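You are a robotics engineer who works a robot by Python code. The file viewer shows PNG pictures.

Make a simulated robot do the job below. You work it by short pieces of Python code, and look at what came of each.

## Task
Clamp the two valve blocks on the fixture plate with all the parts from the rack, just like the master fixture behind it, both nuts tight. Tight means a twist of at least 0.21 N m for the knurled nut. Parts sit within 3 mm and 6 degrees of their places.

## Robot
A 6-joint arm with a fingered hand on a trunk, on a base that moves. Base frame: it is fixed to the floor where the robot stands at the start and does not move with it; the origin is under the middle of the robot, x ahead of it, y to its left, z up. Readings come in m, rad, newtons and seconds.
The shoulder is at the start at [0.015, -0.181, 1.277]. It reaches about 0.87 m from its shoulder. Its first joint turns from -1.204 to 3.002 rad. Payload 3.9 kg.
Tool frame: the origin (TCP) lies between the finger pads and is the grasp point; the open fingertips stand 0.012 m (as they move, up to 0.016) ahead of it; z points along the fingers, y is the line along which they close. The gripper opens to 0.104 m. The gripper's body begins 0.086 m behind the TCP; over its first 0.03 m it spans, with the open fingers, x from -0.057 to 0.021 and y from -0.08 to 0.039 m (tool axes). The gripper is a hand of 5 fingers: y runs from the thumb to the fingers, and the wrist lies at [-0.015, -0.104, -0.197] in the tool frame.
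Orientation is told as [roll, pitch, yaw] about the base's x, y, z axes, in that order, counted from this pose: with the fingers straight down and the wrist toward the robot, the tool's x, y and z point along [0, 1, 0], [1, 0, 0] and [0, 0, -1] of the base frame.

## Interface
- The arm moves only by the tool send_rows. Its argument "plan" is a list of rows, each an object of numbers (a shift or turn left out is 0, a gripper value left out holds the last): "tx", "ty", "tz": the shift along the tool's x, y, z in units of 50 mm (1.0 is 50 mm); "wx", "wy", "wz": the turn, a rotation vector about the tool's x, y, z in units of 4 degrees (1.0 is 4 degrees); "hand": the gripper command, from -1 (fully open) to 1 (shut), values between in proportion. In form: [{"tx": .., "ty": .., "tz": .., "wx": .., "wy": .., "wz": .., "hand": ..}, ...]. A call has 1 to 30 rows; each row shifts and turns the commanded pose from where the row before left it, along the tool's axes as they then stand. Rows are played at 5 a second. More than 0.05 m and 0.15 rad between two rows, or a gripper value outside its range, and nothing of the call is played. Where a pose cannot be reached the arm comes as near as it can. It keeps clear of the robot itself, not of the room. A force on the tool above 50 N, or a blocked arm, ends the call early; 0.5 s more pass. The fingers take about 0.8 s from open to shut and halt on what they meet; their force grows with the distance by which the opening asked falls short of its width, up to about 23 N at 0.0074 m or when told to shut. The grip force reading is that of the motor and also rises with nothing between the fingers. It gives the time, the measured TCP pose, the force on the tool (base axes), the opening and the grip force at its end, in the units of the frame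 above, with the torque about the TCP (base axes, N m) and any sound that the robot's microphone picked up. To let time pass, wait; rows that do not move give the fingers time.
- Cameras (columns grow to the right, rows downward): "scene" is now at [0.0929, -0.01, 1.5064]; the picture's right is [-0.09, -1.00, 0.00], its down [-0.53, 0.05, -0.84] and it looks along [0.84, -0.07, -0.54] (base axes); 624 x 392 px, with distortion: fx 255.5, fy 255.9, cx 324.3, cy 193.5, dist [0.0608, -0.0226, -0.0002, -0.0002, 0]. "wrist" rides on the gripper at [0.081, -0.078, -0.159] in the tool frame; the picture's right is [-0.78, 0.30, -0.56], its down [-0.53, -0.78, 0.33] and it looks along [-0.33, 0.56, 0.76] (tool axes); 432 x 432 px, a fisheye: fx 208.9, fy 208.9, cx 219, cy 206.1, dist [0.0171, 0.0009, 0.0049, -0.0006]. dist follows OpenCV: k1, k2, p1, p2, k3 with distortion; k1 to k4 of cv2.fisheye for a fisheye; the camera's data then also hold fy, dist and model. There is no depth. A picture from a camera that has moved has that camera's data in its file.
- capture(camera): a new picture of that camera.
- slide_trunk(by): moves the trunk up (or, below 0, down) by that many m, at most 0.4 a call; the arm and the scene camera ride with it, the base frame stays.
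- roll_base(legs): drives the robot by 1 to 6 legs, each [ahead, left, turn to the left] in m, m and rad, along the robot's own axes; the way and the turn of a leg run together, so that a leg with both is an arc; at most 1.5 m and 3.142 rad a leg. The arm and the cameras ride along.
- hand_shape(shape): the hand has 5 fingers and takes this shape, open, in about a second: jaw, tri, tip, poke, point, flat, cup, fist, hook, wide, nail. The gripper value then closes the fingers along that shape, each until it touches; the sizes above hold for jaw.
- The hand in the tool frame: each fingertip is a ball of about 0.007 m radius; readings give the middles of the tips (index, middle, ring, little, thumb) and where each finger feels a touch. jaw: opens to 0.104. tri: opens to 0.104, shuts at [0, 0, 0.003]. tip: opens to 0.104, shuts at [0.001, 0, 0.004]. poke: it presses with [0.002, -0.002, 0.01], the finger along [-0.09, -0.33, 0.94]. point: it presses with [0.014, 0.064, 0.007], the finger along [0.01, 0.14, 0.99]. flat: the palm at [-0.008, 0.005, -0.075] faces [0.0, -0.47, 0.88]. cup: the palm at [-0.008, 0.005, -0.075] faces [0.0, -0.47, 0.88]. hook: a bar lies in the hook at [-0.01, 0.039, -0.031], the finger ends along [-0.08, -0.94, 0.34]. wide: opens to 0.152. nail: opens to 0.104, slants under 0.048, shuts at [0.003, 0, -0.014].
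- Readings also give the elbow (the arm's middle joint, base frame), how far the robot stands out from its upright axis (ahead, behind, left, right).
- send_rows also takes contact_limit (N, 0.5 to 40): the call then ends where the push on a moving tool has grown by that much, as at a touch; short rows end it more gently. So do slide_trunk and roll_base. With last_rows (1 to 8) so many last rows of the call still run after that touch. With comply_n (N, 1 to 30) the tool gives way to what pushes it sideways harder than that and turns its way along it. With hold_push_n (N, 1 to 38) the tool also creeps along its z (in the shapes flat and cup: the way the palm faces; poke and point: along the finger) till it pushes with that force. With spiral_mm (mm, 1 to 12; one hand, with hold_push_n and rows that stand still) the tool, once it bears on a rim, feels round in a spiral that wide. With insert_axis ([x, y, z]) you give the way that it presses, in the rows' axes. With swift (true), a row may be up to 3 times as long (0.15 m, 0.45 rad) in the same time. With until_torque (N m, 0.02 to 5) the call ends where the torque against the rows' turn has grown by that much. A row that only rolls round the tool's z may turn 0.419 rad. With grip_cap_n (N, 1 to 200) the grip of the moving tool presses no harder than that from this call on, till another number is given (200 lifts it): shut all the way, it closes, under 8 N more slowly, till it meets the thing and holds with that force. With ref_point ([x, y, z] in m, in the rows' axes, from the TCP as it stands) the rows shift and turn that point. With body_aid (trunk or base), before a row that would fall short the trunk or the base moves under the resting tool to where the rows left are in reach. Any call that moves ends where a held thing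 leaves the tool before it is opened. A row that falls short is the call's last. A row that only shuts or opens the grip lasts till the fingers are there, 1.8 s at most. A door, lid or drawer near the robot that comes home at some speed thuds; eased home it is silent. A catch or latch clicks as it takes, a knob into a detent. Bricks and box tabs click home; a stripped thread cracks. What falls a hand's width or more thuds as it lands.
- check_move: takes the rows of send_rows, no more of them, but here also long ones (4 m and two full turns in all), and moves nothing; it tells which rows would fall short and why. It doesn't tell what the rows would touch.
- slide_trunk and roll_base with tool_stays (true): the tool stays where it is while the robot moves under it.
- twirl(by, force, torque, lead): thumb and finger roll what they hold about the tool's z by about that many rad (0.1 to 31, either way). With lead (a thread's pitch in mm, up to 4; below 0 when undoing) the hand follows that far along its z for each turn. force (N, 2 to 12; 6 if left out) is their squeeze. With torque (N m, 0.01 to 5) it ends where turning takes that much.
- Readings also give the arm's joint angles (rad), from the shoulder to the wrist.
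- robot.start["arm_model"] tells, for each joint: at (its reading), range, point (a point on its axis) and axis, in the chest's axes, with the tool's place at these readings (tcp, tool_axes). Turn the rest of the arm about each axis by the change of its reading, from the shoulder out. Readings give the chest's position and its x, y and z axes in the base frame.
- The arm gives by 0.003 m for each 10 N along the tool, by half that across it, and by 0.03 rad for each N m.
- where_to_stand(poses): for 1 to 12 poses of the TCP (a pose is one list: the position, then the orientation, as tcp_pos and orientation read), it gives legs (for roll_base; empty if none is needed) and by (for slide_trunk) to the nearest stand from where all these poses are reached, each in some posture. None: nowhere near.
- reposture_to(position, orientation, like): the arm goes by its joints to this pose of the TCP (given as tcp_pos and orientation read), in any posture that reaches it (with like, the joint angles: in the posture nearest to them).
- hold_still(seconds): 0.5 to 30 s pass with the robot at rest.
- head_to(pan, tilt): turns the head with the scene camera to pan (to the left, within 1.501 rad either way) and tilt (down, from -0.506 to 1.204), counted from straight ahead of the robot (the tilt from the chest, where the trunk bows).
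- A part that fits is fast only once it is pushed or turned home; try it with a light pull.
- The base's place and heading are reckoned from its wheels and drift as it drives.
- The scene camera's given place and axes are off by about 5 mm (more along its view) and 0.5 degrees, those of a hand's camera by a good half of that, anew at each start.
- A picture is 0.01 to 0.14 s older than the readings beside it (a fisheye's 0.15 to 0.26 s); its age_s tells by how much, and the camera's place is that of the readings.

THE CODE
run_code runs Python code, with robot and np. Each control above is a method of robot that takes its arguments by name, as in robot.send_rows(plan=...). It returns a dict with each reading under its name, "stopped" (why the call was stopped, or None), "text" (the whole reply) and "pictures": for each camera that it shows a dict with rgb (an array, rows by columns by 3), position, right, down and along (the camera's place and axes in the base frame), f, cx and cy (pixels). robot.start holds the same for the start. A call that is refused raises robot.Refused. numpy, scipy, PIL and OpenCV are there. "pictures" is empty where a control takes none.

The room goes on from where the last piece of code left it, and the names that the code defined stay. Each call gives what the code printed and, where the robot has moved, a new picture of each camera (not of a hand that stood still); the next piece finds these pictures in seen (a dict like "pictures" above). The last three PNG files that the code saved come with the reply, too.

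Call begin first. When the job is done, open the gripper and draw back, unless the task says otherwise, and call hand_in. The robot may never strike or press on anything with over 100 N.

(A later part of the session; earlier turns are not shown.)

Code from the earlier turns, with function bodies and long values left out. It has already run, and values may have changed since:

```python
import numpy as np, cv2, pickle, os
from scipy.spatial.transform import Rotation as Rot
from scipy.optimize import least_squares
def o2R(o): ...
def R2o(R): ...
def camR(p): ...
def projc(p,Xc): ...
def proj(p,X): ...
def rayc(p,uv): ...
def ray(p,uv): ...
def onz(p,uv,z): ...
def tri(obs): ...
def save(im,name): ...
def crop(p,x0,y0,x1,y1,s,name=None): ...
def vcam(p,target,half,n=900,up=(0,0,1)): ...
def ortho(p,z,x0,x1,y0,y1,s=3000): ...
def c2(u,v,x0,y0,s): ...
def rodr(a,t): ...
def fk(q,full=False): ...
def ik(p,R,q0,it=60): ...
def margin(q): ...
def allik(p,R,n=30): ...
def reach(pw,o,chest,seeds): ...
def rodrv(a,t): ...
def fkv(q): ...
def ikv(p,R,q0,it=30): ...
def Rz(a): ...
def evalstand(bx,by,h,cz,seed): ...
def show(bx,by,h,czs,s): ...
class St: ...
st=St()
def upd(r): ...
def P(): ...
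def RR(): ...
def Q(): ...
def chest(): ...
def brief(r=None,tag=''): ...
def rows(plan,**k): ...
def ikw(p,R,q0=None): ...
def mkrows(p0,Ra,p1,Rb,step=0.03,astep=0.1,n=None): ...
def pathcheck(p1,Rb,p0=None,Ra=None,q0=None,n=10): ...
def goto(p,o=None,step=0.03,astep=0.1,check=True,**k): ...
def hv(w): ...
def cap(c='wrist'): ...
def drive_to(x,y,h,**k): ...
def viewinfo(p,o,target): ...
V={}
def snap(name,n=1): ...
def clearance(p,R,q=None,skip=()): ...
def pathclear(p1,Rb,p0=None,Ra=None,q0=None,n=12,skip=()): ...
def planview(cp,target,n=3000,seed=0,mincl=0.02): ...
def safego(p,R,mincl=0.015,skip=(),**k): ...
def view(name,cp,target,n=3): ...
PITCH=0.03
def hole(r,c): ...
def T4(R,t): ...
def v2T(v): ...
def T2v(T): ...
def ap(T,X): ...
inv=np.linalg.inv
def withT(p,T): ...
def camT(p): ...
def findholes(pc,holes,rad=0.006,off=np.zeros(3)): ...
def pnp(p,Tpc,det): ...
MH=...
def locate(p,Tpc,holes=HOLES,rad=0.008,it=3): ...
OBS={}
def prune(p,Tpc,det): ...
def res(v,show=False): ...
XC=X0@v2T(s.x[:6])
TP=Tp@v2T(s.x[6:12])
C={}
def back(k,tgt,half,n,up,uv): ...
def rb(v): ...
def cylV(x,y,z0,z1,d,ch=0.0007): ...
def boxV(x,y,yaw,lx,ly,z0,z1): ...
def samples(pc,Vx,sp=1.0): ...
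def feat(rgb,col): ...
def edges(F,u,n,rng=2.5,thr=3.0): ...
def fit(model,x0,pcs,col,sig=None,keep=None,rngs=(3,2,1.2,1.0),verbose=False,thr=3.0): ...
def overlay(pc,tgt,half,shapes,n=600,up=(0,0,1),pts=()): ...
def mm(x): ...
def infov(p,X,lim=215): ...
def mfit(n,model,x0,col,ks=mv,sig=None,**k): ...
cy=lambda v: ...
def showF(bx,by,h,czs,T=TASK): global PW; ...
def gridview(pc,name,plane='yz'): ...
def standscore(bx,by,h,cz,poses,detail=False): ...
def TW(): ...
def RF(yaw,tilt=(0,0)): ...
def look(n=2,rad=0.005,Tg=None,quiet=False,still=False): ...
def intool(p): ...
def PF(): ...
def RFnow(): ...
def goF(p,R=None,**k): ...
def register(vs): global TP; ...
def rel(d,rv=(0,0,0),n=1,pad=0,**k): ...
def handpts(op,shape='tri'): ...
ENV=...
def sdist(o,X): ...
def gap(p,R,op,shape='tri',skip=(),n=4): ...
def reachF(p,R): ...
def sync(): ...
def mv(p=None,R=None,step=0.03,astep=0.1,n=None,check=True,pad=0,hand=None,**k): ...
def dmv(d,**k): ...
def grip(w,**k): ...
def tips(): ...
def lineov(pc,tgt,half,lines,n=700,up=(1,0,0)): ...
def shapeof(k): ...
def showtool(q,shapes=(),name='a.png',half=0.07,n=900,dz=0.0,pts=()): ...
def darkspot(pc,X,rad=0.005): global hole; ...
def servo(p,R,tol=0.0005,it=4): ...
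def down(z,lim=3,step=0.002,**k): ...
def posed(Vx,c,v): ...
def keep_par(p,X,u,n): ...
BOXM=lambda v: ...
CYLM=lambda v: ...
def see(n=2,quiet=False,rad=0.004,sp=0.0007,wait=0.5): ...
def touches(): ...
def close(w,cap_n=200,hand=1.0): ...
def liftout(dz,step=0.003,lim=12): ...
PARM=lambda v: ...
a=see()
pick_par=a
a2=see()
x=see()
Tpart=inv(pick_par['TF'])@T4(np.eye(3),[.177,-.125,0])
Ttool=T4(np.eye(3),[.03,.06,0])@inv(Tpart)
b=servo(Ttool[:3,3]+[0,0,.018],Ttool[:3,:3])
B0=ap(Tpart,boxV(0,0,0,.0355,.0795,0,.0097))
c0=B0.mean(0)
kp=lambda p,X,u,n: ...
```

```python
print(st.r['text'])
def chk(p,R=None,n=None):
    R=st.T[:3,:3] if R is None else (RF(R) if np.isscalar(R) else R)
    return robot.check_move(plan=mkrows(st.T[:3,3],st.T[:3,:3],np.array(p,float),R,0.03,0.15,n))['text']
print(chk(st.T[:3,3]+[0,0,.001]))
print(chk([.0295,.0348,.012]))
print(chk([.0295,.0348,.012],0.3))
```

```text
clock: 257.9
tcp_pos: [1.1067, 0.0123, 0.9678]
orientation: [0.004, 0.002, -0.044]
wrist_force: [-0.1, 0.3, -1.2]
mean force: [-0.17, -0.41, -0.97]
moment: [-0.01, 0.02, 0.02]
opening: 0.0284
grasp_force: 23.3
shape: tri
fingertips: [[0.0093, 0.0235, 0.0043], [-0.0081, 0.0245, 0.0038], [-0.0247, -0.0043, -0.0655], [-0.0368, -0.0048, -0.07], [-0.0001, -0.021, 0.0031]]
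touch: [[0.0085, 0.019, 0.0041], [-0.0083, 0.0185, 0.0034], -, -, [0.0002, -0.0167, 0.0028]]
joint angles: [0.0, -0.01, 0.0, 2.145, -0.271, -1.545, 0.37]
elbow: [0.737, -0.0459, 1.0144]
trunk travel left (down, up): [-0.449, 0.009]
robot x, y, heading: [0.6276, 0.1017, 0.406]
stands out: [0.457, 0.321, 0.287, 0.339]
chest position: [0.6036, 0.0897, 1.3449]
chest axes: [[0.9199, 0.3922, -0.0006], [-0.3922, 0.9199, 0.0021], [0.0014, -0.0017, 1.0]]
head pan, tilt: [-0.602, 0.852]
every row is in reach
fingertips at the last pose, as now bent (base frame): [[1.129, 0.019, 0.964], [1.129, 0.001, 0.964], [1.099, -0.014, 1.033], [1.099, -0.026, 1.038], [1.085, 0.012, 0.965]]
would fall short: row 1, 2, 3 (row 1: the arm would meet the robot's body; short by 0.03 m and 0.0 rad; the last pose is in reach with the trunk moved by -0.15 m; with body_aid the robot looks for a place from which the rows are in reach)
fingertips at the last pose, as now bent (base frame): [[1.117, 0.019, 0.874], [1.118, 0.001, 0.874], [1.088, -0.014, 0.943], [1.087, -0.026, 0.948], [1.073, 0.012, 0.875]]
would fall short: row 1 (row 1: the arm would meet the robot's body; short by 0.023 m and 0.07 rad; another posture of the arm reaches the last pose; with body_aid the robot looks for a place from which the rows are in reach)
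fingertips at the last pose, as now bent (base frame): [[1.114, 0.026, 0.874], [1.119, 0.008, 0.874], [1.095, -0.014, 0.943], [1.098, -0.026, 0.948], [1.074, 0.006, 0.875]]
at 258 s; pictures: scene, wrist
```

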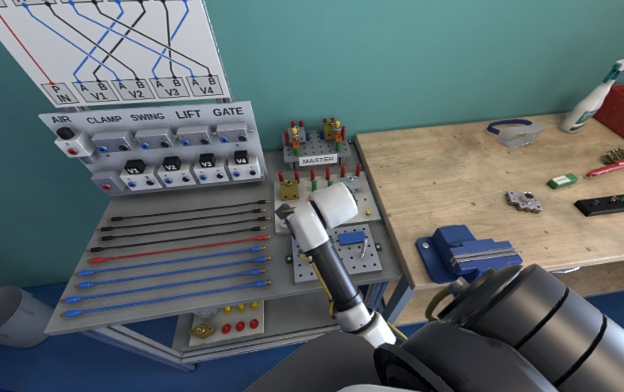

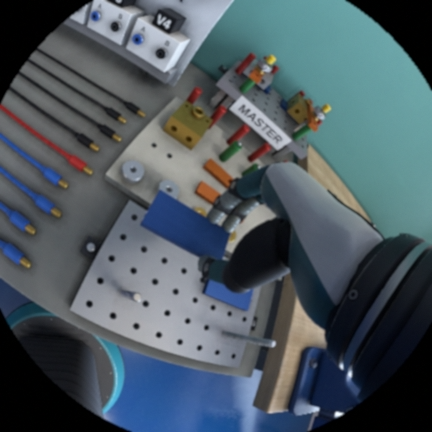

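```python
lib11=r'''
def mv(p=None,R=None,step=0.03,astep=0.1,n=None,check=True,pad=0,hand=None,**k):
    """move to a pose in the plate frame, from the estimated pose"""
    p0,Ra=st.T[:3,3],st.T[:3,:3];p=p0 if p is None else np.array(p,float);R=Ra if R is None else (RF(R) if np.isscalar(R) else R)
    pl=mkrows(p0,Ra,p,R,step,astep,n)
    if np.linalg.norm(p-p0)>0.004 or np.abs(R-Ra).max()>0.02:
        t=robot.check_move(plan=pl if len(pl)<=30 else mkrows(p0,Ra,p,R,n=30))['text']
        if 'every row is in reach' not in t: raise Exception('check_move: '+t)
    pl=pl+[{'tx':0} for i in range(pad)]
    if hand is not None: pl[0]['hand']=hand
    for i in range(0,len(pl),30):
        r=rows(pl[i:i+30],**k)
        if r['stopped']:
            sync();print('STOPPED:',r['stopped'][:70],'at',mm(PF()))
            if 'contact_limit' not in k and 'until_torque' not in k: raise Exception('stopped: '+r['text'])
            return r
    st.T=T4(R,p);e=PF()-p
    if 'hold_push_n' in k or 'comply_n' in k: sync()
    elif np.linalg.norm(e)>0.006:
        sync();raise Exception('off by %s\n%s'%(mm(e),r['text']))
    return r
def standscore(bx,by,h,cz,poses,detail=False):
    A=Rz(h);ch=np.array([bx,by,cz])+A@[-0.026,-0.001,0]
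    pw=ap(TP,poses[:,:3]);R=np.array([A.T@TP[:3,:3]@o2R([0,0,y]) for y in poses[:,3]])
    q,mg,pts=ikv((pw-ch)@A,R,np.array([0.6,0.4,0,1.5,0.0,-1.3,0]),it=25)
    ec=pts[:,2];ed=np.hypot(ec[:,0]-0.025,ec[:,1])
    for m in [(q[:,3]-0.3)*0.7,-q[:,5]-0.2,(ed-0.185)*6]: mg=np.minimum(mg,np.where(mg>-5,m,-9))
    el=ec@A.T+ch
    return (mg,q,el) if detail else (np.sort(mg)[:3].mean()+mg.min())/2
def search(poses,bxs,bys,hs,czs,n=6):
    out=[(round(float(standscore(x,y,hh,cz,poses)),3),x,round(float(y),3),round(float(hh),2),cz) for x in bxs for y in bys for hh in hs for cz in czs]
    out.sort(reverse=True)
    for o in out[:n]:print(o)
    mg,q,el=standscore(*out[0][1:],poses,True);print(np.c_[poses,mg,el,q[:,3]].round(3));return out
'''
open('lib11.py','w').write(lib11); exec(lib11)
poses=np.array([[.295,.14,.045,0],[.295,.14,.11,0],[.295,-.14,.045,-0.3],[.295,.084,.045,-0.3],[.295,-.14,.11,-.3],[.03,.035,.012,0],[.06,.075,.045,0.3],[.06,.075,.09,0.3],[.06,-.075,.09,0],[0,.105,.045,1.0],[0,-.105,.08,0]])
out=search(poses,[0.6,0.63,0.66],np.arange(0.1,0.41,0.05),np.arange(-0.1,0.61,0.1),[1.2,1.25,1.3,1.345])
```

```text
(0.052, 0.63, 0.15, 0.3, 1.345)
(-0.071, 0.63, 0.2, 0.0, 1.2)
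(-0.075, 0.63, 0.1, 0.4, 1.345)
(-0.092, 0.6, 0.1, 0.3, 1.25)
(-0.11, 0.66, 0.2, 0.1, 1.345)
(-0.155, 0.63, 0.15, 0.2, 1.3)
[[ 0.295  0.14   0.045  0.     0.194  0.957  0.062  1.158  0.577]
 [ 0.295  0.14   0.11   0.     0.373  0.954  0.062  1.153  0.833]
 [ 0.295 -0.14   0.045 -0.3    0.309  0.948 -0.083  1.14   0.741]
 [ 0.295  0.084  0.045 -0.3    0.217  0.955  0.046  1.149  0.609]
 [ 0.295 -0.14   0.11  -0.3    0.468  0.945 -0.097  1.141  0.968]
 [ 0.03   0.035  0.012  0.     0.024  0.689 -0.031  1.014  1.948]
 [ 0.06   0.075  0.045  0.3    0.087  0.735 -0.02   1.016  1.948]
 [ 0.06   0.075  0.09   0.3    0.128  0.752 -0.017  1.019  2.048]
 [ 0.06  -0.075  0.09   0.     0.4    0.733 -0.225  1.089  2.114]
 [ 0.     0.105  0.045  1.     0.273  0.725 -0.061  1.018  2.084]
 [ 0.    -0.105  0.08   0.     0.292  0.741 -0.335  1.252  2.222]]
at 258 s; pictures: none, as the robot has not moved
```

```python
platep=np.array([[.03,.035,.012,0],[.06,.075,.045,0.],[.06,.075,.13,0.],[.06,-.075,.13,0],[.06,-.075,.045,0],[0,.105,.045,0.8],[0,.105,.12,0.8],[0,-.105,.08,0],[.028,.066,.035,1.57],[.028,-.066,.045,1.57],[.177,0,.14,0]])
out=search(platep,[0.45,0.5,0.55,0.6],np.arange(0.1,0.36,0.05),np.arange(0.0,0.61,0.1),[1.25,1.3,1.345])
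rackp=np.array([[.295,.14,.045,0],[.295,.14,.11,0],[.295,-.14,.045,-0.3],[.295,.084,.045,-0.3],[.295,-.14,.11,-.3],[.12,0,.14,0]])
out=search(rackp,[0.6,0.63,0.66],np.arange(0.05,0.36,0.05),np.arange(0.0,0.61,0.1),[1.25,1.3,1.345])
```

```text
(0.525, 0.45, 0.1, 0.6, 1.345)
(0.5, 0.5, 0.1, 0.5, 1.345)
(0.464, 0.5, 0.15, 0.4, 1.345)
(0.457, 0.5, 0.2, 0.4, 1.345)
(0.437, 0.45, 0.1, 0.5, 1.3)
(0.433, 0.45, 0.1, 0.5, 1.345)
[[ 0.03   0.035  0.012  0.     0.801  0.7   -0.104  1.05   1.503]
 [ 0.06   0.075  0.045  0.     0.735  0.732 -0.058  1.061  1.407]
 [ 0.06   0.075  0.13   0.     0.55   0.754 -0.063  1.076  1.59 ]
 [ 0.06  -0.075  0.13   0.     0.776  0.739 -0.253  1.16   1.737]
 [ 0.06  -0.075  0.045  0.     0.857  0.72  -0.21   1.107  1.539]
 [ 0.     0.105  0.045  0.8    0.821  0.717 -0.118  1.062  1.651]
 [ 0.     0.105  0.12   0.8    0.651  0.739 -0.133  1.08   1.809]
 [ 0.    -0.105  0.08   0.     0.61   0.72  -0.317  1.247  1.865]
 [ 0.028  0.066  0.035  1.57   0.575  0.794 -0.112  1.118  1.165]
 [ 0.028 -0.066  0.045  1.57   0.568  0.786 -0.199  1.158  1.112]
 [ 0.177  0.     0.14   0.     0.507  0.83  -0.066  1.151  1.025]]
(0.421, 0.66, 0.2, 0.3, 1.345)
(0.401, 0.63, 0.2, 0.4, 1.3)
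(0.399, 0.66, 0.2, 0.4, 1.345)
(0.399, 0.63, 0.15, 0.5, 1.345)
(0.395, 0.66, 0.15, 0.4, 1.345)
(0.394, 0.66, 0.25, 0.3, 1.3)
[[ 0.295  0.14   0.045  0.     0.463  0.951  0.076  1.107  0.962]
 [ 0.295  0.14   0.11   0.     0.478  0.957  0.076  1.113  1.137]
 [ 0.295 -0.14   0.045 -0.3    0.433  0.947 -0.077  1.124  0.918]
 [ 0.295  0.084  0.045 -0.3    0.459  0.951  0.059  1.104  0.956]
 [ 0.295 -0.14   0.11  -0.3    0.57   0.946 -0.094  1.131  1.114]
 [ 0.12   0.     0.14   0.     0.409  0.813 -0.134  1.072  2.104]]
at 258 s; pictures: none, as the robot has not moved
```

```python
def restand(x,y,hh=None,cz=None):
    """drive with the tool staying; then register the plate again"""
    global TP
    bx_,by_,bh=st.r['robot x, y, heading'];hh=bh if hh is None else hh
    legs=[]
    if abs(hh-bh)>0.02: legs.append([0,0,float(hh-bh)]);bh=hh
    d=Rz(-bh)@np.array([x-bx_,y-by_,0])
    if np.linalg.norm(d)>0.004: legs.append([float(d[0]),float(d[1]),0])
    if legs:
        r=upd(robot.roll_base(legs=legs,tool_stays=True));print('base',r['robot x, y, heading'],r['stopped'])
        if r['stopped']: raise Exception(r['text'])
    if cz is not None and abs(cz-st.r['chest position'][2])>0.008:
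        r=upd(robot.slide_trunk(by=float(cz-st.r['chest position'][2]),tool_stays=True));print('trunk',r['chest position'],r['stopped'])
        if r['stopped']: raise Exception(r['text'])
    return rereg()
def rereg():
    global TP
    upd(robot.hold_still(seconds=0.8));q=look(rad=0.009)
    if not q['ok']: raise Exception('no plate')
    a_=TP@q['TF'];dy=Rot.from_matrix(q['TW'][:3,:3]@a_[:3,:3].T).as_rotvec()[2]*0.6
    D=T4(Rz(dy),[0,0,0]);d=q['TW'][:3,3]-ap(D,a_[:3,3]);d[2]*=0.2;D[:3,3]=d;TP=D@TP;st.T=q['TF'].copy();return q
sync();mv([.07,.02,.14],0.0)
restand(0.52,0.18)
mv(Ttool[:3,3]+[0.01,0,.11],Ttool[:3,:3]);see()
mv(Ttool[:3,3]+[0,0,.05],Ttool[:3,:3]);see();b=servo(Ttool[:3,3]+[0,0,.018],Ttool[:3,:3])
for nm,x_ in [('pick',pick_par),('hover',b)]:
    v,inf=fit(lambda v:posed(B0,c0,[v[0],v[1],0,0,0,v[2]]),np.zeros(3),[intool(x_)],'blue',sig=[.002,.002,.03],keep=kp)
    print(nm,mm(v),inf['n'],inf['rms'],'centre',mm(ap(x_['TF'],c0+[v[0],v[1],0])))
showtool(b,[ap(b['TF'],B0)],'a.png',n=800);
```

```text
base [0.523, 0.182, 0.403] None
look v70 pnp 33 0.05 tcpF [ 70.1  19.4 139.5] o [ 1.1 -5.8 -4.9] pnp-read [-1.8  0.2  0.9] [-0.9 -4.8 -0.2]
see v71 holes 26 tcpF [ 39.7  34.3 121.9] o [ 1.1  2.2 -4.9] upd [ 0.1 -0.4  0.3] vs read [-0.5 -0.2  0.4] F [0.03, -0.28, -0.8]
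see v72 holes 23 tcpF [30.5 34.2 61.8] o [ 1.6  3.3 -4.8] upd [ 0.9 -0.5  0.2] vs read [-0.3  1.2 -0.2] F [0.04, -0.27, -0.91]
servo 2 pnp 20 err [-0.4 -0.2  0.2] rot [ 3.  -0.5 -0.3]
pick [ 0.   0.5 -5.1] 106 0.19 centre [ 177.5 -125.     4.8]
hover [  0.7  -0.8 -14.1] 108 0.26 centre [28.8 60.5 23.2]
at 269 s; pictures: scene, wrist, a.png
```

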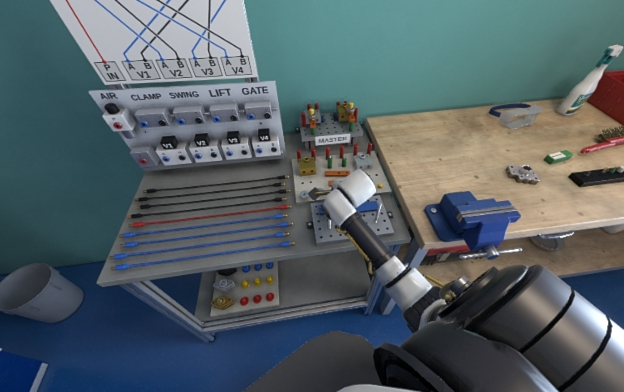

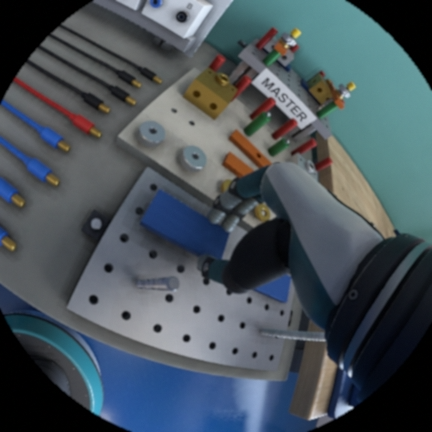

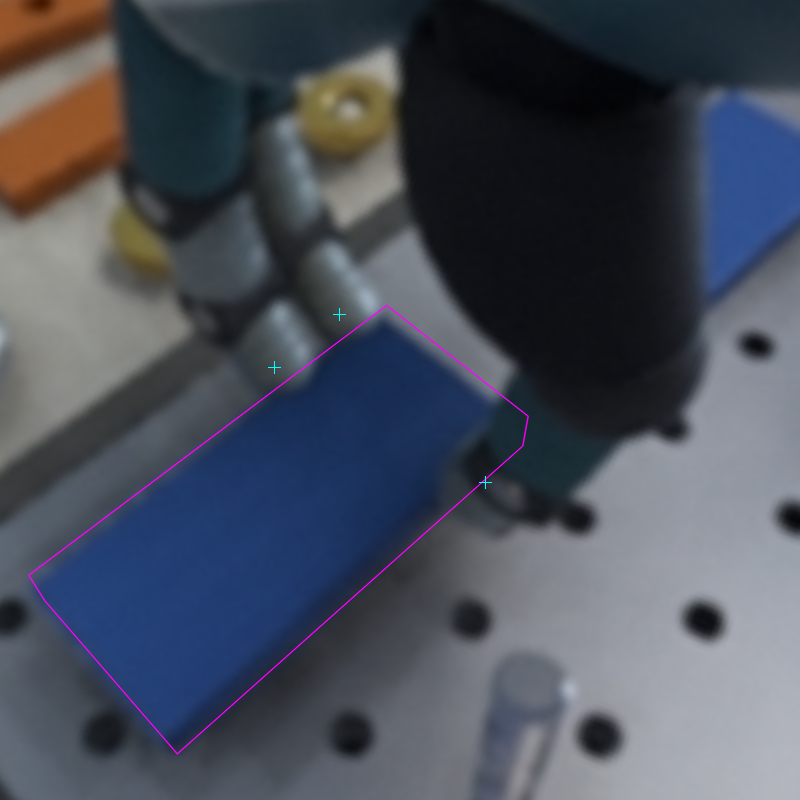

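```python
mv(Ttool[:3,3]+[0.0005,0,.0165],Ttool[:3,:3])
r=down(0.011,3.5,step=0.0015);c=see()
if st.T[2,3]>0.016:
    r=rows([{'tx':0}]*3,hold_push_n=5,spiral_mm=2);brief();sync();c=see()
showtool(c,[boxV(.03,.06,0,.0355,.0795,0,.0097)],'a.png',n=800);
```

```text
STOPPED: stopped in row 4: the force on the tool changed by as much as was aske at [30.2 34.2 27.2]
down -> [30.2 34.3 27.3] F [-1.63, -0.48, -0.2] M [0.0, 0.07, 0.02] []
see v75 holes 20 tcpF [30.2 35.4 26.3] o [-6.3  5.5 -4.4] upd [ 0.1  1.2 -0.9] vs read [ 0.2  1.1 -1.1] F [-1.8, 0.19, -0.24]
 t 275.4 p [1.0972, 0.0091, 0.8811] o [0.012, -0.009, -0.046] F [-1.21, -1.01, 1.36] M [-0.03, 0.03, 0.06] op 0.029 g 22.8 STOP:stopped in row 3: it sank and bears again, or is held from two sides; the commanded pose is now the measured one
    >> touch: [[0.009, 0.0187, 0.004], [-0.0081, 0.0188, 0.0039], -, -, [0.001, -0.0167, 0.002]]
    >> the tool went since the first touch: [-0.0006, -0.0008, -0.0122]
    >> stopped in row 3: it sank and bears again, or is held from two sides; the commanded pose is now the measured one
see v76 holes 20 tcpF [29.  34.2 12.9] o [ 9.4 -9.3  1.5] upd [-0.4  2.5 -1. ] vs read [-0.4  2.5 -1. ] F [-1.4, 0.13, 1.17]
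at 276 s; pictures: scene, wrist, a.png
```

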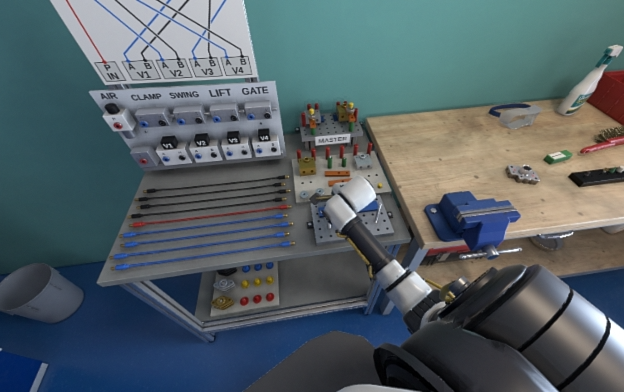

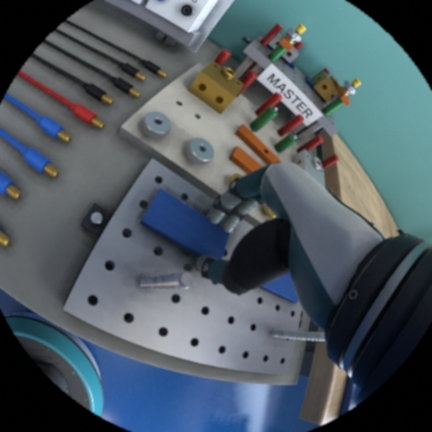

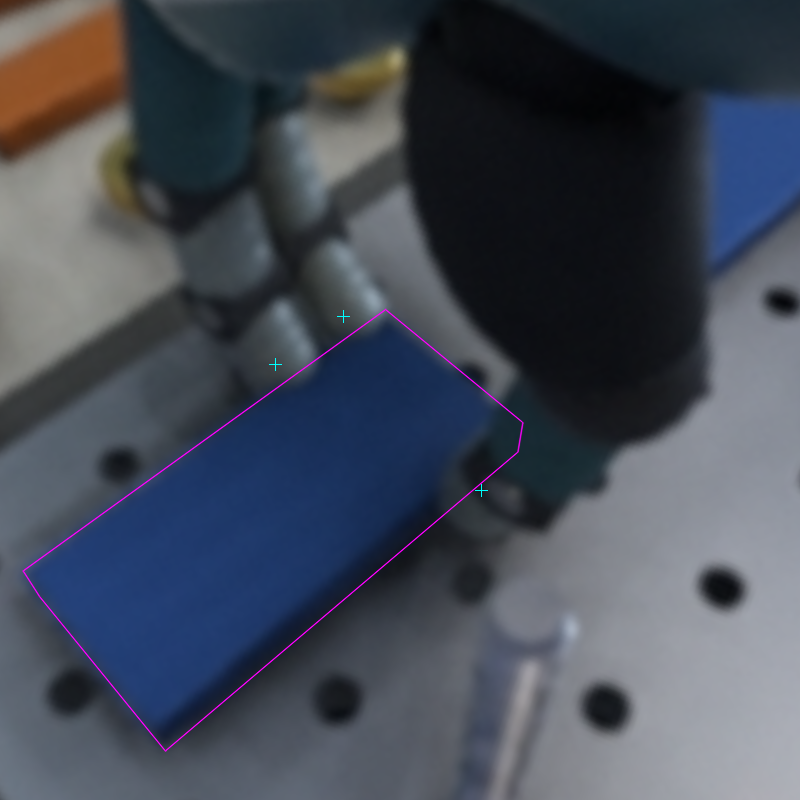

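```python
grip(0.046);dmv([0,0,0.03],step=0.01);mv([.06,.0,.135],0.0);st.hidden|={(3,1),(3,2)};d1=see();mv([.09,.03,.14],0.6);d2=see()
for y in [.06,-.06]:
    v,inf=fit(BOXM,[.03,y,0,.036,.08,0,.01],[d1,d2],'blue',sig=[.01,.01,.1,.01,.01,.0001,.01]);print(mm(v),inf['n'],inf['rms'])
save(overlay(d2,[.03,0,0],0.14,[boxV(.03,y,0,.036,.08,0,.01) for y in (.06,-.06)],n=(1400,800),up=(1,0,0)),'a.png')
del ENV['parR'];ENV['parB']=('b',.03,.06,0,.036,.08,0,.01)
for i in range(6):
    for yw in [0,-0.3,-0.6]:
        print(i,yw,[min(gap([.295,.14-.056*i,z],yw,0.024,skip=('pin%d'%i,),n=1)[0] for z in zs) for zs in ([.048],np.arange(.048,.09,.005),np.arange(.09,.2,.005))])
```

```text
see v77 holes 27 tcpF [ 59.3  -1.1 135.6] o [ 1.1 -2.6 -0.3] upd [-0.7 -1.1  0.6] vs read [-1.2  0.6  0.3] F [0.16, 0.13, 0.08]
see v78 holes 31 tcpF [ 91.   30.4 139.2] o [ -1.   -2.  600.5] upd [ 1.   0.4 -0.8] vs read [-1.4 -1.   1.3] F [0.42, 0.13, -0.21]
[30.5 60.2 -1.2 34.8 79.9 -0.   9.7] 344 0.15
[ 30.5 -61.   -1.   34.9  77.7   0.    9. ] 283 0.12
0 0 [(0.8, 'brass', 'thumb'), (0.8, 'brass', 'thumb'), (21.7, 'mplate', 'middle')]
0 -0.3 [(0.5, 'mplate', 'middle'), (0.5, 'mplate', 'middle'), (23.6, 'mplate', 'middle')]
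0 -0.6 [(-8.8, 'valves', 'cam'), (-8.8, 'valves', 'cam'), (-8.8, 'valves', 'cam')]
1 0 [(-3.3, 'mplate', 'middle'), (-3.3, 'mplate', 'middle'), (-0.9, 'mL', 'middle')]
1 -0.3 [(0.5, 'mplate', 'middle'), (0.5, 'mplate', 'middle'), (3.7, 'mL', 'middle')]
1 -0.6 [(-8.8, 'valves', 'cam'), (-8.8, 'valves', 'cam'), (-8.8, 'valves', 'cam')]
2 0 [(-3.3, 'mplate', 'middle'), (-3.3, 'mplate', 'middle'), (20.6, 'mplate', 'middle')]
2 -0.3 [(0.5, 'mplate', 'middle'), (0.5, 'mplate', 'middle'), (19.8, 'mplate', 'index')]
2 -0.6 [(4.9, 'mplate', 'index'), (4.9, 'mplate', 'index'), (20.2, 'mplate', 'index')]
3 0 [(-3.3, 'mplate', 'middle'), (-3.3, 'mplate', 'middle'), (18.6, 'mR', 'middle')]
3 -0.3 [(0.5, 'mplate', 'middle'), (0.5, 'mplate', 'middle'), (9.4, 'mR', 'middle')]
3 -0.6 [(4.9, 'mplate', 'index'), (4.9, 'mplate', 'index'), (12.1, 'mR', 'middle')]
4 0 [(-3.3, 'mplate', 'middle'), (-3.3, 'mplate', 'middle'), (1.1, 'mR', 'middle')]
4 -0.3 [(0.5, 'mplate', 'middle'), (0.5, 'mplate', 'middle'), (7.3, 'mR', 'index')]
4 -0.6 [(4.9, 'mplate', 'index'), (4.9, 'mplate', 'index'), (10.2, 'mR', 'index')]
5 0 [(6.4, 'mplate', 'index'), (6.4, 'mplate', 'index'), (22.0, 'mplate', 'index')]
5 -0.3 [(11.7, 'alu', 'thumb'), (11.7, 'alu', 'thumb'), (23.6, 'mplate', 'index')]
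5 -0.6 [(12.3, 'alu', 'thumb'), (12.3, 'alu', 'thumb'), (27.6, 'mplate', 'index')]
at 283 s; pictures: scene, wrist, a.png
```

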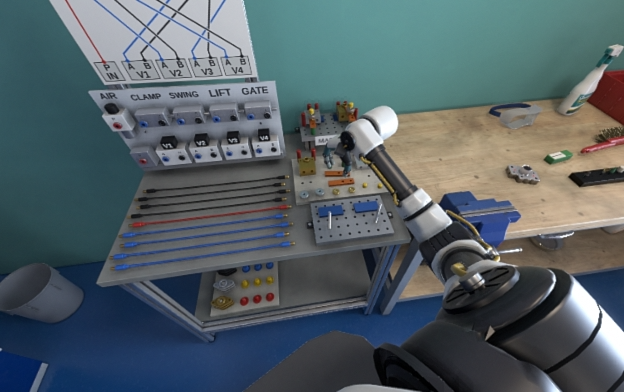

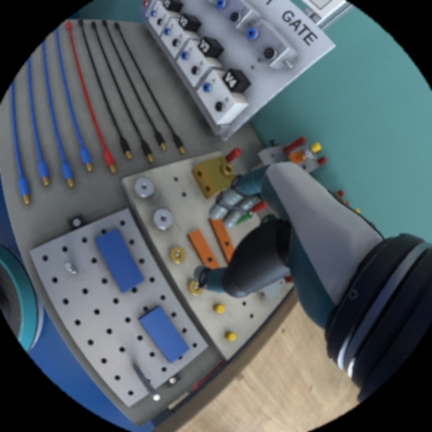

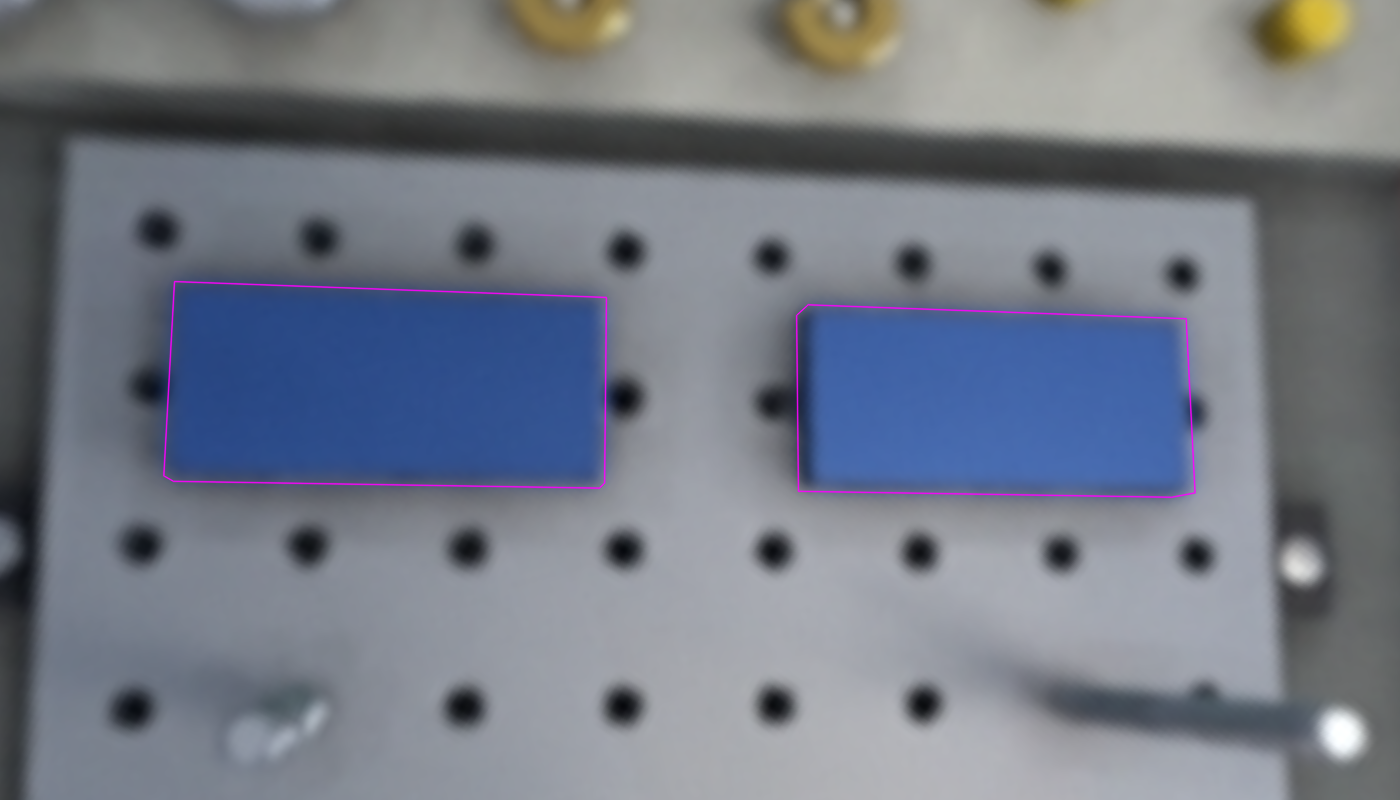

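```python
for i in range(6):
    for yw in [0,-0.2,-0.35,-0.5,-0.7,-1.0]:
        print(i,yw,[min(gap([.295,.14-.056*i,z],yw,0.024,skip=('pin%d'%i,),n=1)[0] for z in zs) for zs in (np.arange(.052,.075,.004),np.arange(.075,.12,.005))])
for hh in [(4,1),(4,2),(4,5),(4,6),(2,0),(2,7)]:
    X=hole(*hh);print(hh,[(yw,gap(X+[0,0,.052],yw,.026,n=1)[0]) for yw in [-0.5,0,0.5,1.0,1.57]])
```

```text
0 0 [(2.4, 'mplate', 'middle'), (12.8, 'mplate', 'middle')]
0 -0.2 [(0.8, 'mplate', 'middle'), (13.4, 'mplate', 'middle')]
0 -0.35 [(3.4, 'mplate', 'middle'), (15.5, 'mplate', 'middle')]
0 -0.5 [(2.8, 'valves', 'cam'), (2.8, 'valves', 'cam')]
0 -0.7 [(-20.7, 'valves', 'cam'), (-20.7, 'valves', 'cam')]
0 -1.0 [(-45.4, 'valves', 'cam'), (-45.4, 'valves', 'cam')]
1 0 [(-1.2, 'mplate', 'middle'), (-1.0, 'mL', 'middle')]
1 -0.2 [(0.8, 'mplate', 'middle'), (1.7, 'mL', 'middle')]
1 -0.35 [(3.4, 'mplate', 'middle'), (5.1, 'mL', 'middle')]
1 -0.5 [(2.9, 'valves', 'cam'), (2.9, 'valves', 'cam')]
1 -0.7 [(-20.7, 'valves', 'cam'), (-20.7, 'valves', 'cam')]
1 -1.0 [(-27.5, 'valves', 'cam'), (-27.5, 'valves', 'cam')]
2 0 [(-1.2, 'mplate', 'middle'), (11.2, 'mplate', 'middle')]
2 -0.2 [(0.8, 'mplate', 'middle'), (10.9, 'mplate', 'index')]
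2 -0.35 [(3.4, 'mplate', 'middle'), (10.6, 'mplate', 'index')]
2 -0.5 [(5.1, 'mplate', 'index'), (11.0, 'mplate', 'index')]
2 -0.7 [(7.0, 'mplate', 'index'), (12.5, 'mplate', 'index')]
2 -1.0 [(12.2, 'mplate', 'index'), (16.6, 'mplate', 'index')]
3 0 [(-1.2, 'mplate', 'middle'), (11.2, 'mplate', 'middle')]
3 -0.2 [(0.8, 'mplate', 'middle'), (10.9, 'mplate', 'index')]
3 -0.35 [(3.4, 'mplate', 'middle'), (8.8, 'mR', 'middle')]
3 -0.5 [(5.1, 'mplate', 'index'), (9.7, 'mR', 'middle')]
3 -0.7 [(7.0, 'mplate', 'index'), (12.5, 'mplate', 'index')]
3 -1.0 [(12.2, 'mplate', 'index'), (16.6, 'mplate', 'index')]
4 0 [(-1.2, 'mplate', 'middle'), (1.1, 'mR', 'middle')]
4 -0.2 [(0.8, 'mplate', 'middle'), (7.5, 'mR', 'index')]
4 -0.35 [(3.4, 'mplate', 'middle'), (7.4, 'mR', 'index')]
4 -0.5 [(5.1, 'mplate', 'index'), (8.3, 'mR', 'index')]
4 -0.7 [(7.0, 'mplate', 'index'), (12.2, 'mR', 'index')]
4 -1.0 [(12.2, 'mplate', 'index'), (16.6, 'mplate', 'index')]
5 0 [(7.5, 'mplate', 'index'), (13.3, 'mplate', 'index')]
5 -0.2 [(10.2, 'mplate', 'index'), (14.9, 'mplate', 'index')]
5 -0.35 [(14.0, 'mplate', 'index'), (17.6, 'mplate', 'index')]
5 -0.5 [(15.7, 'alu', 'thumb'), (21.2, 'mplate', 'index')]
5 -0.7 [(16.5, 'alu', 'thumb'), (26.3, 'mplate', 'index')]
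5 -1.0 [(18.5, 'alu', 'thumb'), (29.0, 'pin4', 'thumb')]
(4, 1) [(-0.5, (30.5, 'parB', 'thumb')), (0, (30.5, 'parB', 'thumb')), (0.5, (30.3, 'nut1', 'middle')), (1.0, (30.5, 'parB', 'thumb')), (1.57, (31.1, 'parB', 'index'))]
(4, 2) [(-0.5, (30.5, 'parB', 'thumb')), (0, (30.5, 'parB', 'thumb')), (0.5, (30.5, 'parB', 'thumb')), (1.0, (30.5, 'parB', 'thumb')), (1.57, (31.1, 'parB', 'index'))]
(4, 5) [(-0.5, (30.5, 'parA', 'thumb')), (0, (30.5, 'parA', 'thumb')), (0.5, (30.5, 'parA', 'thumb')), (1.0, (30.5, 'parA', 'thumb')), (1.57, (31.1, 'parA', 'index'))]
(4, 6) [(-0.5, (30.5, 'parA', 'thumb')), (0, (30.5, 'parA', 'thumb')), (0.5, (30.5, 'parA', 'thumb')), (1.0, (30.5, 'parA', 'thumb')), (1.57, (31.1, 'parA', 'index'))]
(2, 0) [(-0.5, (7.8, 'studL', 'little')), (0, (18.0, 'studL', 'thumb')), (0.5, (1.9, 'studL', 'thumb')), (1.0, (-2.8, 'studL', 'thumb')), (1.57, (14.2, 'studL', 'thumb'))]
(2, 7) [(-0.5, (-4.3, 'studR', 'thumb')), (0, (12.6, 'studR', 'thumb')), (0.5, (29.3, 'studR', 'thumb')), (1.0, (24.3, 'studR', 'index')), (1.57, (7.6, 'studR', 'index'))]
at 283 s; pictures: none, as the robot has not moved
```

```python
grip(0.024);mv([.11,0.0,.14],0.1);see()
restand(0.64,0.19)
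mv([.16,-.06,.14],-0.1);see()
mv([.28,-.14,.125],-0.5);a=see();mv([.295,-.14,.085],-0.5,step=0.01);a=see()
PINM=lambda v:cylV(v[0],v[1],0.001,0.0553,0.0146)
v,inf=fit(PINM,[.295,-.14],[a],'red',sig=[.003,.003]);print(mm(v),inf['n'],inf['rms'],tips())
showtool(a,[shapeof('pin5'),shapeof('pin4'),shapeof('alu')],half=0.08,dz=0.02);
```

```text
see v79 holes 31 tcpF [109.   -0.2 140.2] o [ 2.   0.8 99.1] upd [-1.  -0.2  0.2] vs read [ 0.1 -1.1  1.1] F [0.25, 0.12, 0.14]
base [0.6402, 0.1878, 0.41] None
look v80 pnp 32 0.06 tcpF [109.9   0.9 141.2] o [  3.8  -1.1 102.9] pnp-read [ 0.9 -0.4  0.2] [ 2.2 -5.1  0.7]
see v81 holes 23 tcpF [160.5 -59.1 140. ] o [   0.4   -1.2 -102.4] upd [0.5 0.9 0. ] vs read [ 0.7 -0.1  1.1] F [0.15, 0.27, 0.47]
see v82 holes 2 tcpF [ 279.9 -139.8  125.1] o [  -1.2    0.3 -498.8] upd [-0.1  0.2  0.1] vs read [-0.1 -1.9  0.2] F [0.19, 0.11, -0.29]
see v83 holes 0 tcpF [ 294.6 -140.    84.8] o [  -0.8    0.2 -499.2] upd [-0.4 -0.  -0.2] vs read [ 1.9 -0.   1. ] F [-0.65, 0.05, 0.01]
[ 295.8 -140.4] 80 0.4 [[9.0, 17.2, 3.7], [-8.9, 18.5, 3.1], [0.1, -19.9, 2.6]]
at 297 s; pictures: scene, wrist, a.png
```

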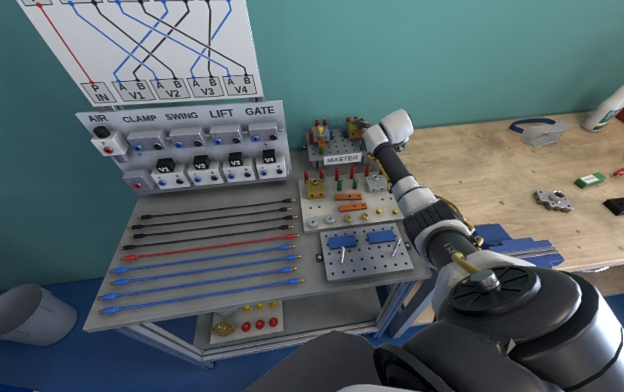

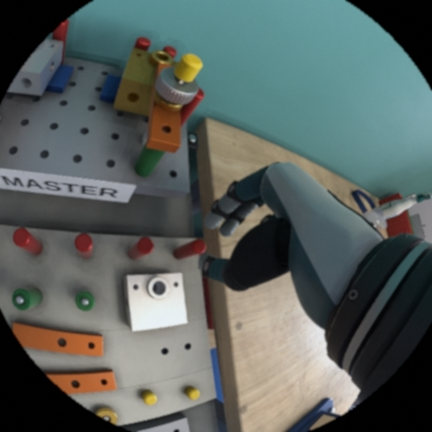

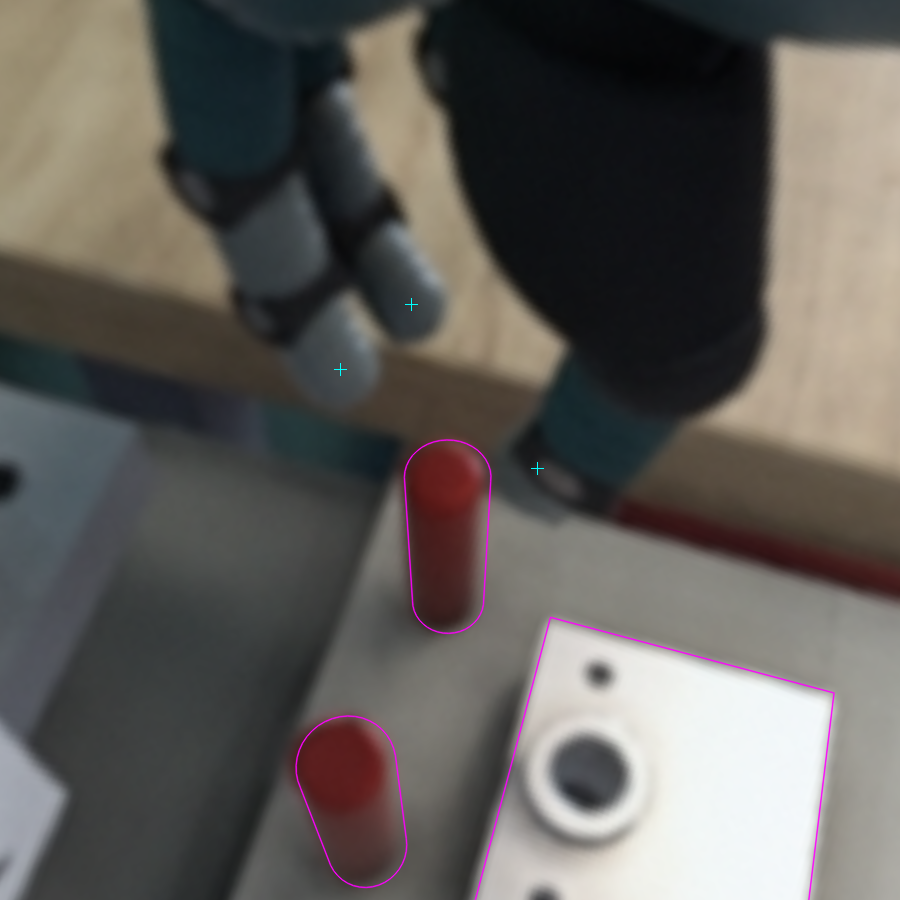

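```python
LM={}
for hh in MH: LM[('m',)+hh]=np.array([.42,0,.0755])+np.array([(hh[0]-2)*.03,(3.5-hh[1])*.03,0])
for y in [.14,.11,-.11,-.14]: LM[('r',y)]=np.array([.177,y,0])
def hole(*a): return LM[a] if isinstance(a[0],str) else np.array([(a[0]-2)*PITCH,(3.5-a[1])*PITCH,0.])
# joint estimate of master offset and rack offset from views with many plate holes
vsel=[q for k,q in V.items() if k[0]=='v' and len(q['det'])>=25]+[dict(C[k],det=OBS[k][1],TF=camT(C[k])@inv(XC)) for k in ['r1','p1','p3','p5','p6','p7']]
data=[]
for q in vsel:
    ex=findholes(q,[k for k in LM if k[0]=='m' or (q.get('tips') is not None and 'Tr' in q)],0.003)
    ex=[d for d in ex if np.linalg.norm(proj(q,d[0])-d[1])<1.5]
    if len(ex)>=4: data.append((q,list(q['det'])+ex))
data=data[::2]+data[-3:];print(len(data),[sum(d[3][0]=='r' for d in dd) for q,dd in data])
def fj(v):
    o=[]
    for i,(q,dd) in enumerate(data):
        X=np.array([d[0]+(v[:3] if d[3][0]=='m' else v[3:6] if d[3][0]=='r' else 0) for d in dd]);U=np.array([d[1] for d in dd])
        o.append((projc(q,ap(inv(camT(q)@v2T(v[6+6*i:12+6*i])),X))-U).ravel())
    return np.r_[np.concatenate(o),v[3:6]*30]
s=least_squares(fj,np.zeros(6+6*len(data)),loss='soft_l1',f_scale=0.15,x_scale=1e-3);print(mm(s.x[:6]),np.std(s.fun),mm(s.x[6:].reshape(-1,6).mean(0)))
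```

```text
6 [4, 0, 0, 0, 0, 0]
[ 0.1 -0.5  1.   0.2  0.1 -0.8] 0.06573529822563194 [-0.4 -0.2 -0.1 -0.3  1.  -0.7]
at 297 s; pictures: none, as the robot has not moved
```

```python
for k in LM: LM[k]=LM[k]+(s.x[:3] if k[0]=='m' else s.x[3:6])
src=open('lib10.py').read().replace("hs=[h for h in HOLES if h not in st.hidden];det=[]","hs=[h for h in HOLES+list(LM) if h not in st.hidden];det=[]").replace("-U)/0.12).ravel()]","-U)/np.array([0.3 if isinstance(d[3][0],str) else 0.12 for d in det]).reshape(-1,1)).ravel()]")
open('lib10.py','w').write(src);exec(src)
a=see();mv([.295,-.14,.07],-0.5,step=0.005);a=see()
v,inf=fit(PINM,[.295,-.14],[a],'red',sig=[.003,.003]);print(mm(v),inf['n'],inf['rms'])
r=mv([.295,-.14,.051],-0.5,step=0.004,contact_limit=3);a=see();print(touches())
if not r['stopped'] and not touches():
    close(0.014);a=see();pk_=a
    ok=liftout(0.021);a2=see();print(touches(),tips())
    save(np.hstack([showtool(a,[shapeof('pin5')],None,n=800,half=.06,dz=.02),showtool(a2,[ap(a2['TF']@inv(a['TF']),shapeof('pin5'))],None,n=800,half=.06,dz=.02)]),'a.png')
```

```text
see v84 holes 13 tcpF [ 293.4 -140.1   84.8] o [  -4.5    1.7 -495.5] upd [-1.2 -0.  -0. ] vs read [0.8 0.1 1. ] F [-0.04, -0.45, -0.33]
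see v85 holes 13 tcpF [ 296.4 -139.6   70.5] o [  -2.9    2.8 -502.7] upd [1.4 0.4 0.5] vs read [ 1.  -0.5  1.2] F [-0.07, 0.11, -0.47]
[ 294.6 -140.2] 83 0.4
see v86 holes 12 tcpF [ 296.2 -140.5   50.2] o [   3.4   -0.3 -504.3] upd [ 1.2 -0.5 -0.8] vs read [0.1 0.1 0.9] F [0.24, -0.09, 0.52]
[]
closed op 0.0088 g 16.2 F [0.12, 0.03, 0.15] M [-0.01, 0.01, 0.04] ['touch: [[0.0037, 0.006, 0.0028], [-0.0074, 0.0097, 0.0036], -, -, [-0.0009, -0.0049, 0.0019]]'] [[7.1, 7.8, 3.4], [-8.5, 13.3, 4.3], [-0.3, -9.3, 2.7]]
see v87 holes 12 tcpF [ 296.1 -140.5   50.4] o [   4.4   -0.  -504.5] upd [-0.1 -0.   0.2] vs read [0.8 1.2 0.5] F [0.35, 0.6, 1.32]
  z 53.4 [-0.15  0.22 -0.02] 0.0085;  z 56.4 [-0.09  0.88 -0.36] 0.0085;  z 59.4 [ 0.05  0.27 -0.34] 0.0085;  z 62.4 [-0.48  0.08  0.07] 0.0086;  z 65.4 [ 0.25  0.02 -0.77] 0.0086;  z 68.4 [ 0.27  0.08 -0.44] 0.0086;  z 71.4 [-0.24  0.25 -0.08] 0.0086;
see v88 holes 13 tcpF [ 295.8 -140.7   71.3] o [   4.8    0.3 -504.2] upd [-0.3 -0.2 -0.2] vs read [-0.1  0.   1.8] F [-0.23, 0.11, -0.35]
['touch: [[0.0036, 0.0052, 0.0029], [-0.0084, 0.0103, 0.0023], -, -, [-0.001, -0.0033, 0.0019]]'] [[8.6, 7.1, 2.7], [-9.9, 13.9, 2.4], [1.3, -9.1, 2.1]]
at 309 s; pictures: scene, wrist, a.png
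```

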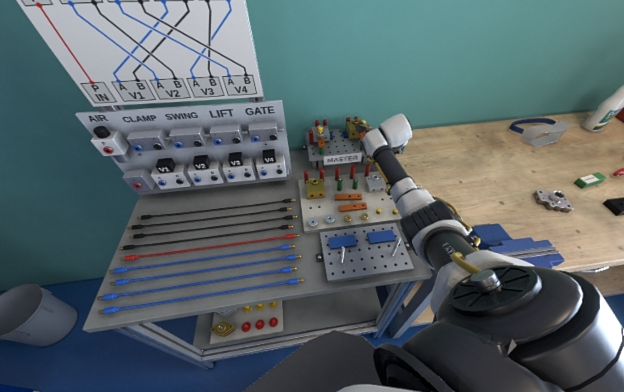

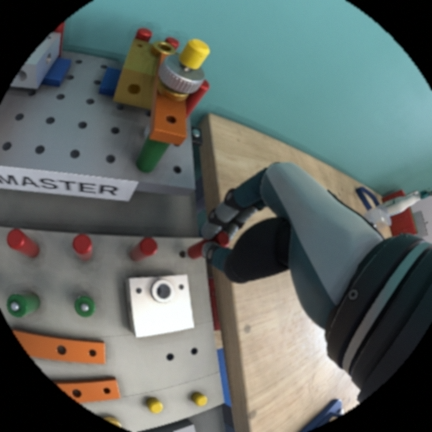

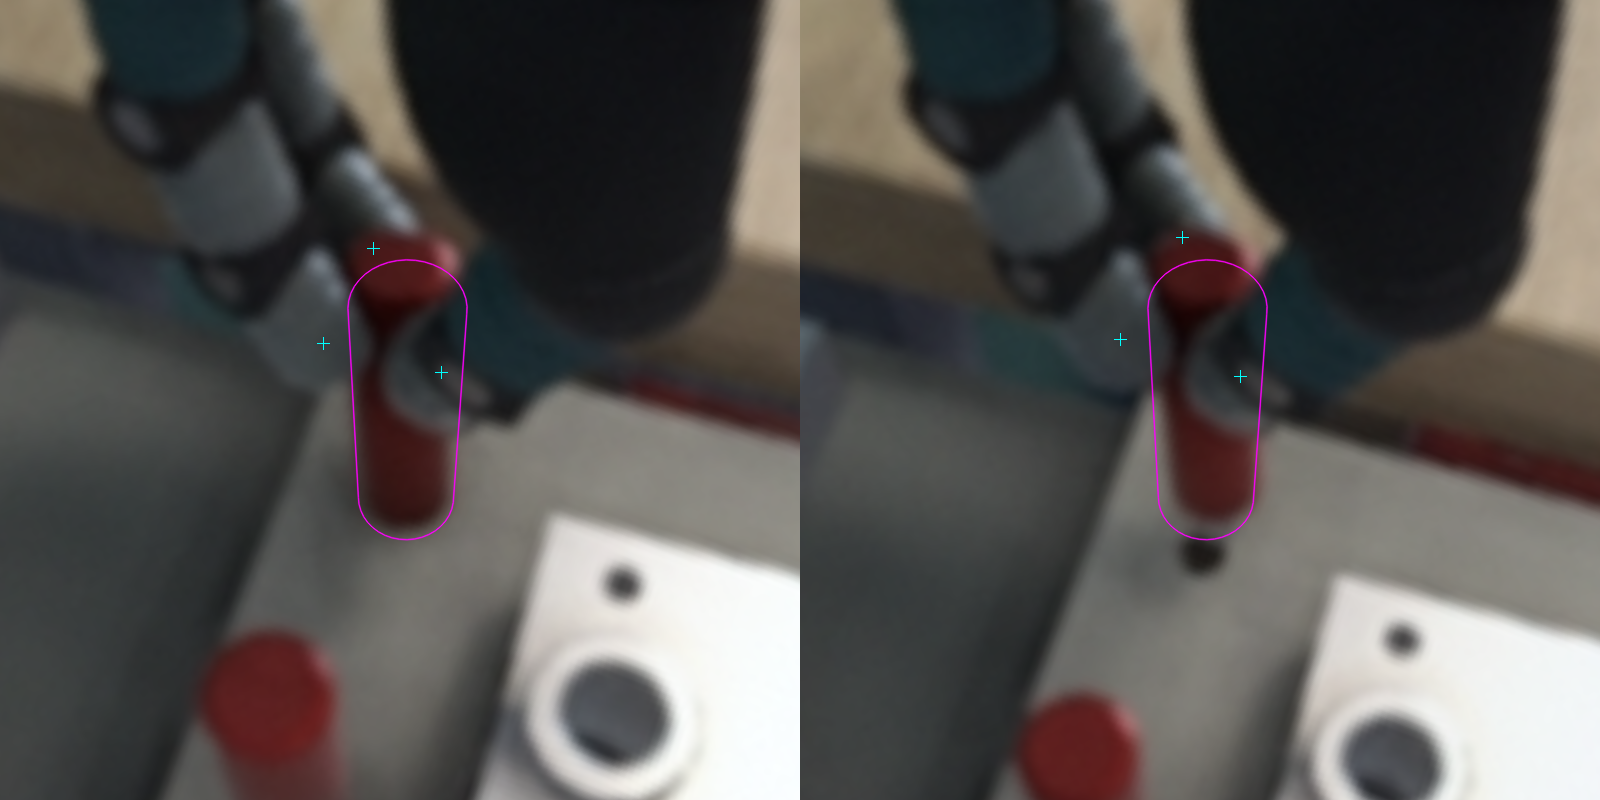

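```python
def rodV(top,bot,d,ch=0.0007):
    top=np.array(top,float);bot=np.array(bot,float);L=np.linalg.norm(top-bot);z=(top-bot)/L;x=np.cross([0,1.,0],z);x/=np.linalg.norm(x)
    return cylV(0,0,0,L,d,ch)@np.array([x,np.cross(z,x),z])+bot
def fitrod(qs,zt,zb,d,col,x0=(0,0,0,0),fingers=True):
    """axis of a held rod in the tool frame: ends at tool z = zt (top) and zb"""
    m=lambda v:rodV([v[0],v[1],zt],[v[2],v[3],zb],d)
    def kp(p,X,u,n):
        ok=np.ones(len(u),bool)
        if fingers:
            for c_,r_ in [(p['tips'][4]+[0,0,0.001],9.5),(p['tips'][4]+[0,-0.006,-0.01],12),(p['tips'][0],7.5)]: ok&=np.linalg.norm(u-proj(p,c_),axis=1)>r_
        return ok
    v,inf=fit(m,x0,[intool(q) for q in qs],col,sig=[.004]*4,keep=kp,rngs=(4,3,2,1.2,1.0))
    ax=np.array([v[2]-v[0],v[3]-v[1],zb-zt]);ax/=np.linalg.norm(ax)
    print('rod top',mm(v[:2]),'bottom',mm(v[2:]),'tilt deg',np.degrees(ax[:2]).round(1),inf['n'],inf['rms'])
    return np.array([v[2],v[3],zb]),ax,m(v)
pre=V['v86'];print('nominal',mm(ap(inv(pre['TF']),np.array([[.295,-.14,.055],[.295,-.14,0]]))))
ims=[]
for q in [pre,pk_,a2]:
    b_,ax,sh=fitrod([q],-0.005,0.0495,0.0138,'red');ims.append(overlay(intool(q),[0,0,.02],0.04,[sh],n=600,up=(0,0,-1)))
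save(np.hstack(ims),'a.png')
```

```text
nominal [[-0.2 -1.3 -4.8]
 [-0.3 -1.3 50.2]]
rod top [-1.8 -1. ] bottom [ 0.1 -1.5] tilt deg [ 2.1 -0.6] 84 0.45
rod top [-5.3  5. ] bottom [-0.7 -1.1] tilt deg [ 4.7 -6.3] 74 0.48
rod top [-4.2  4.3] bottom [-2.9 -1.4] tilt deg [ 1.4 -6. ] 70 0.37
at 309 s; pictures: a.png
```

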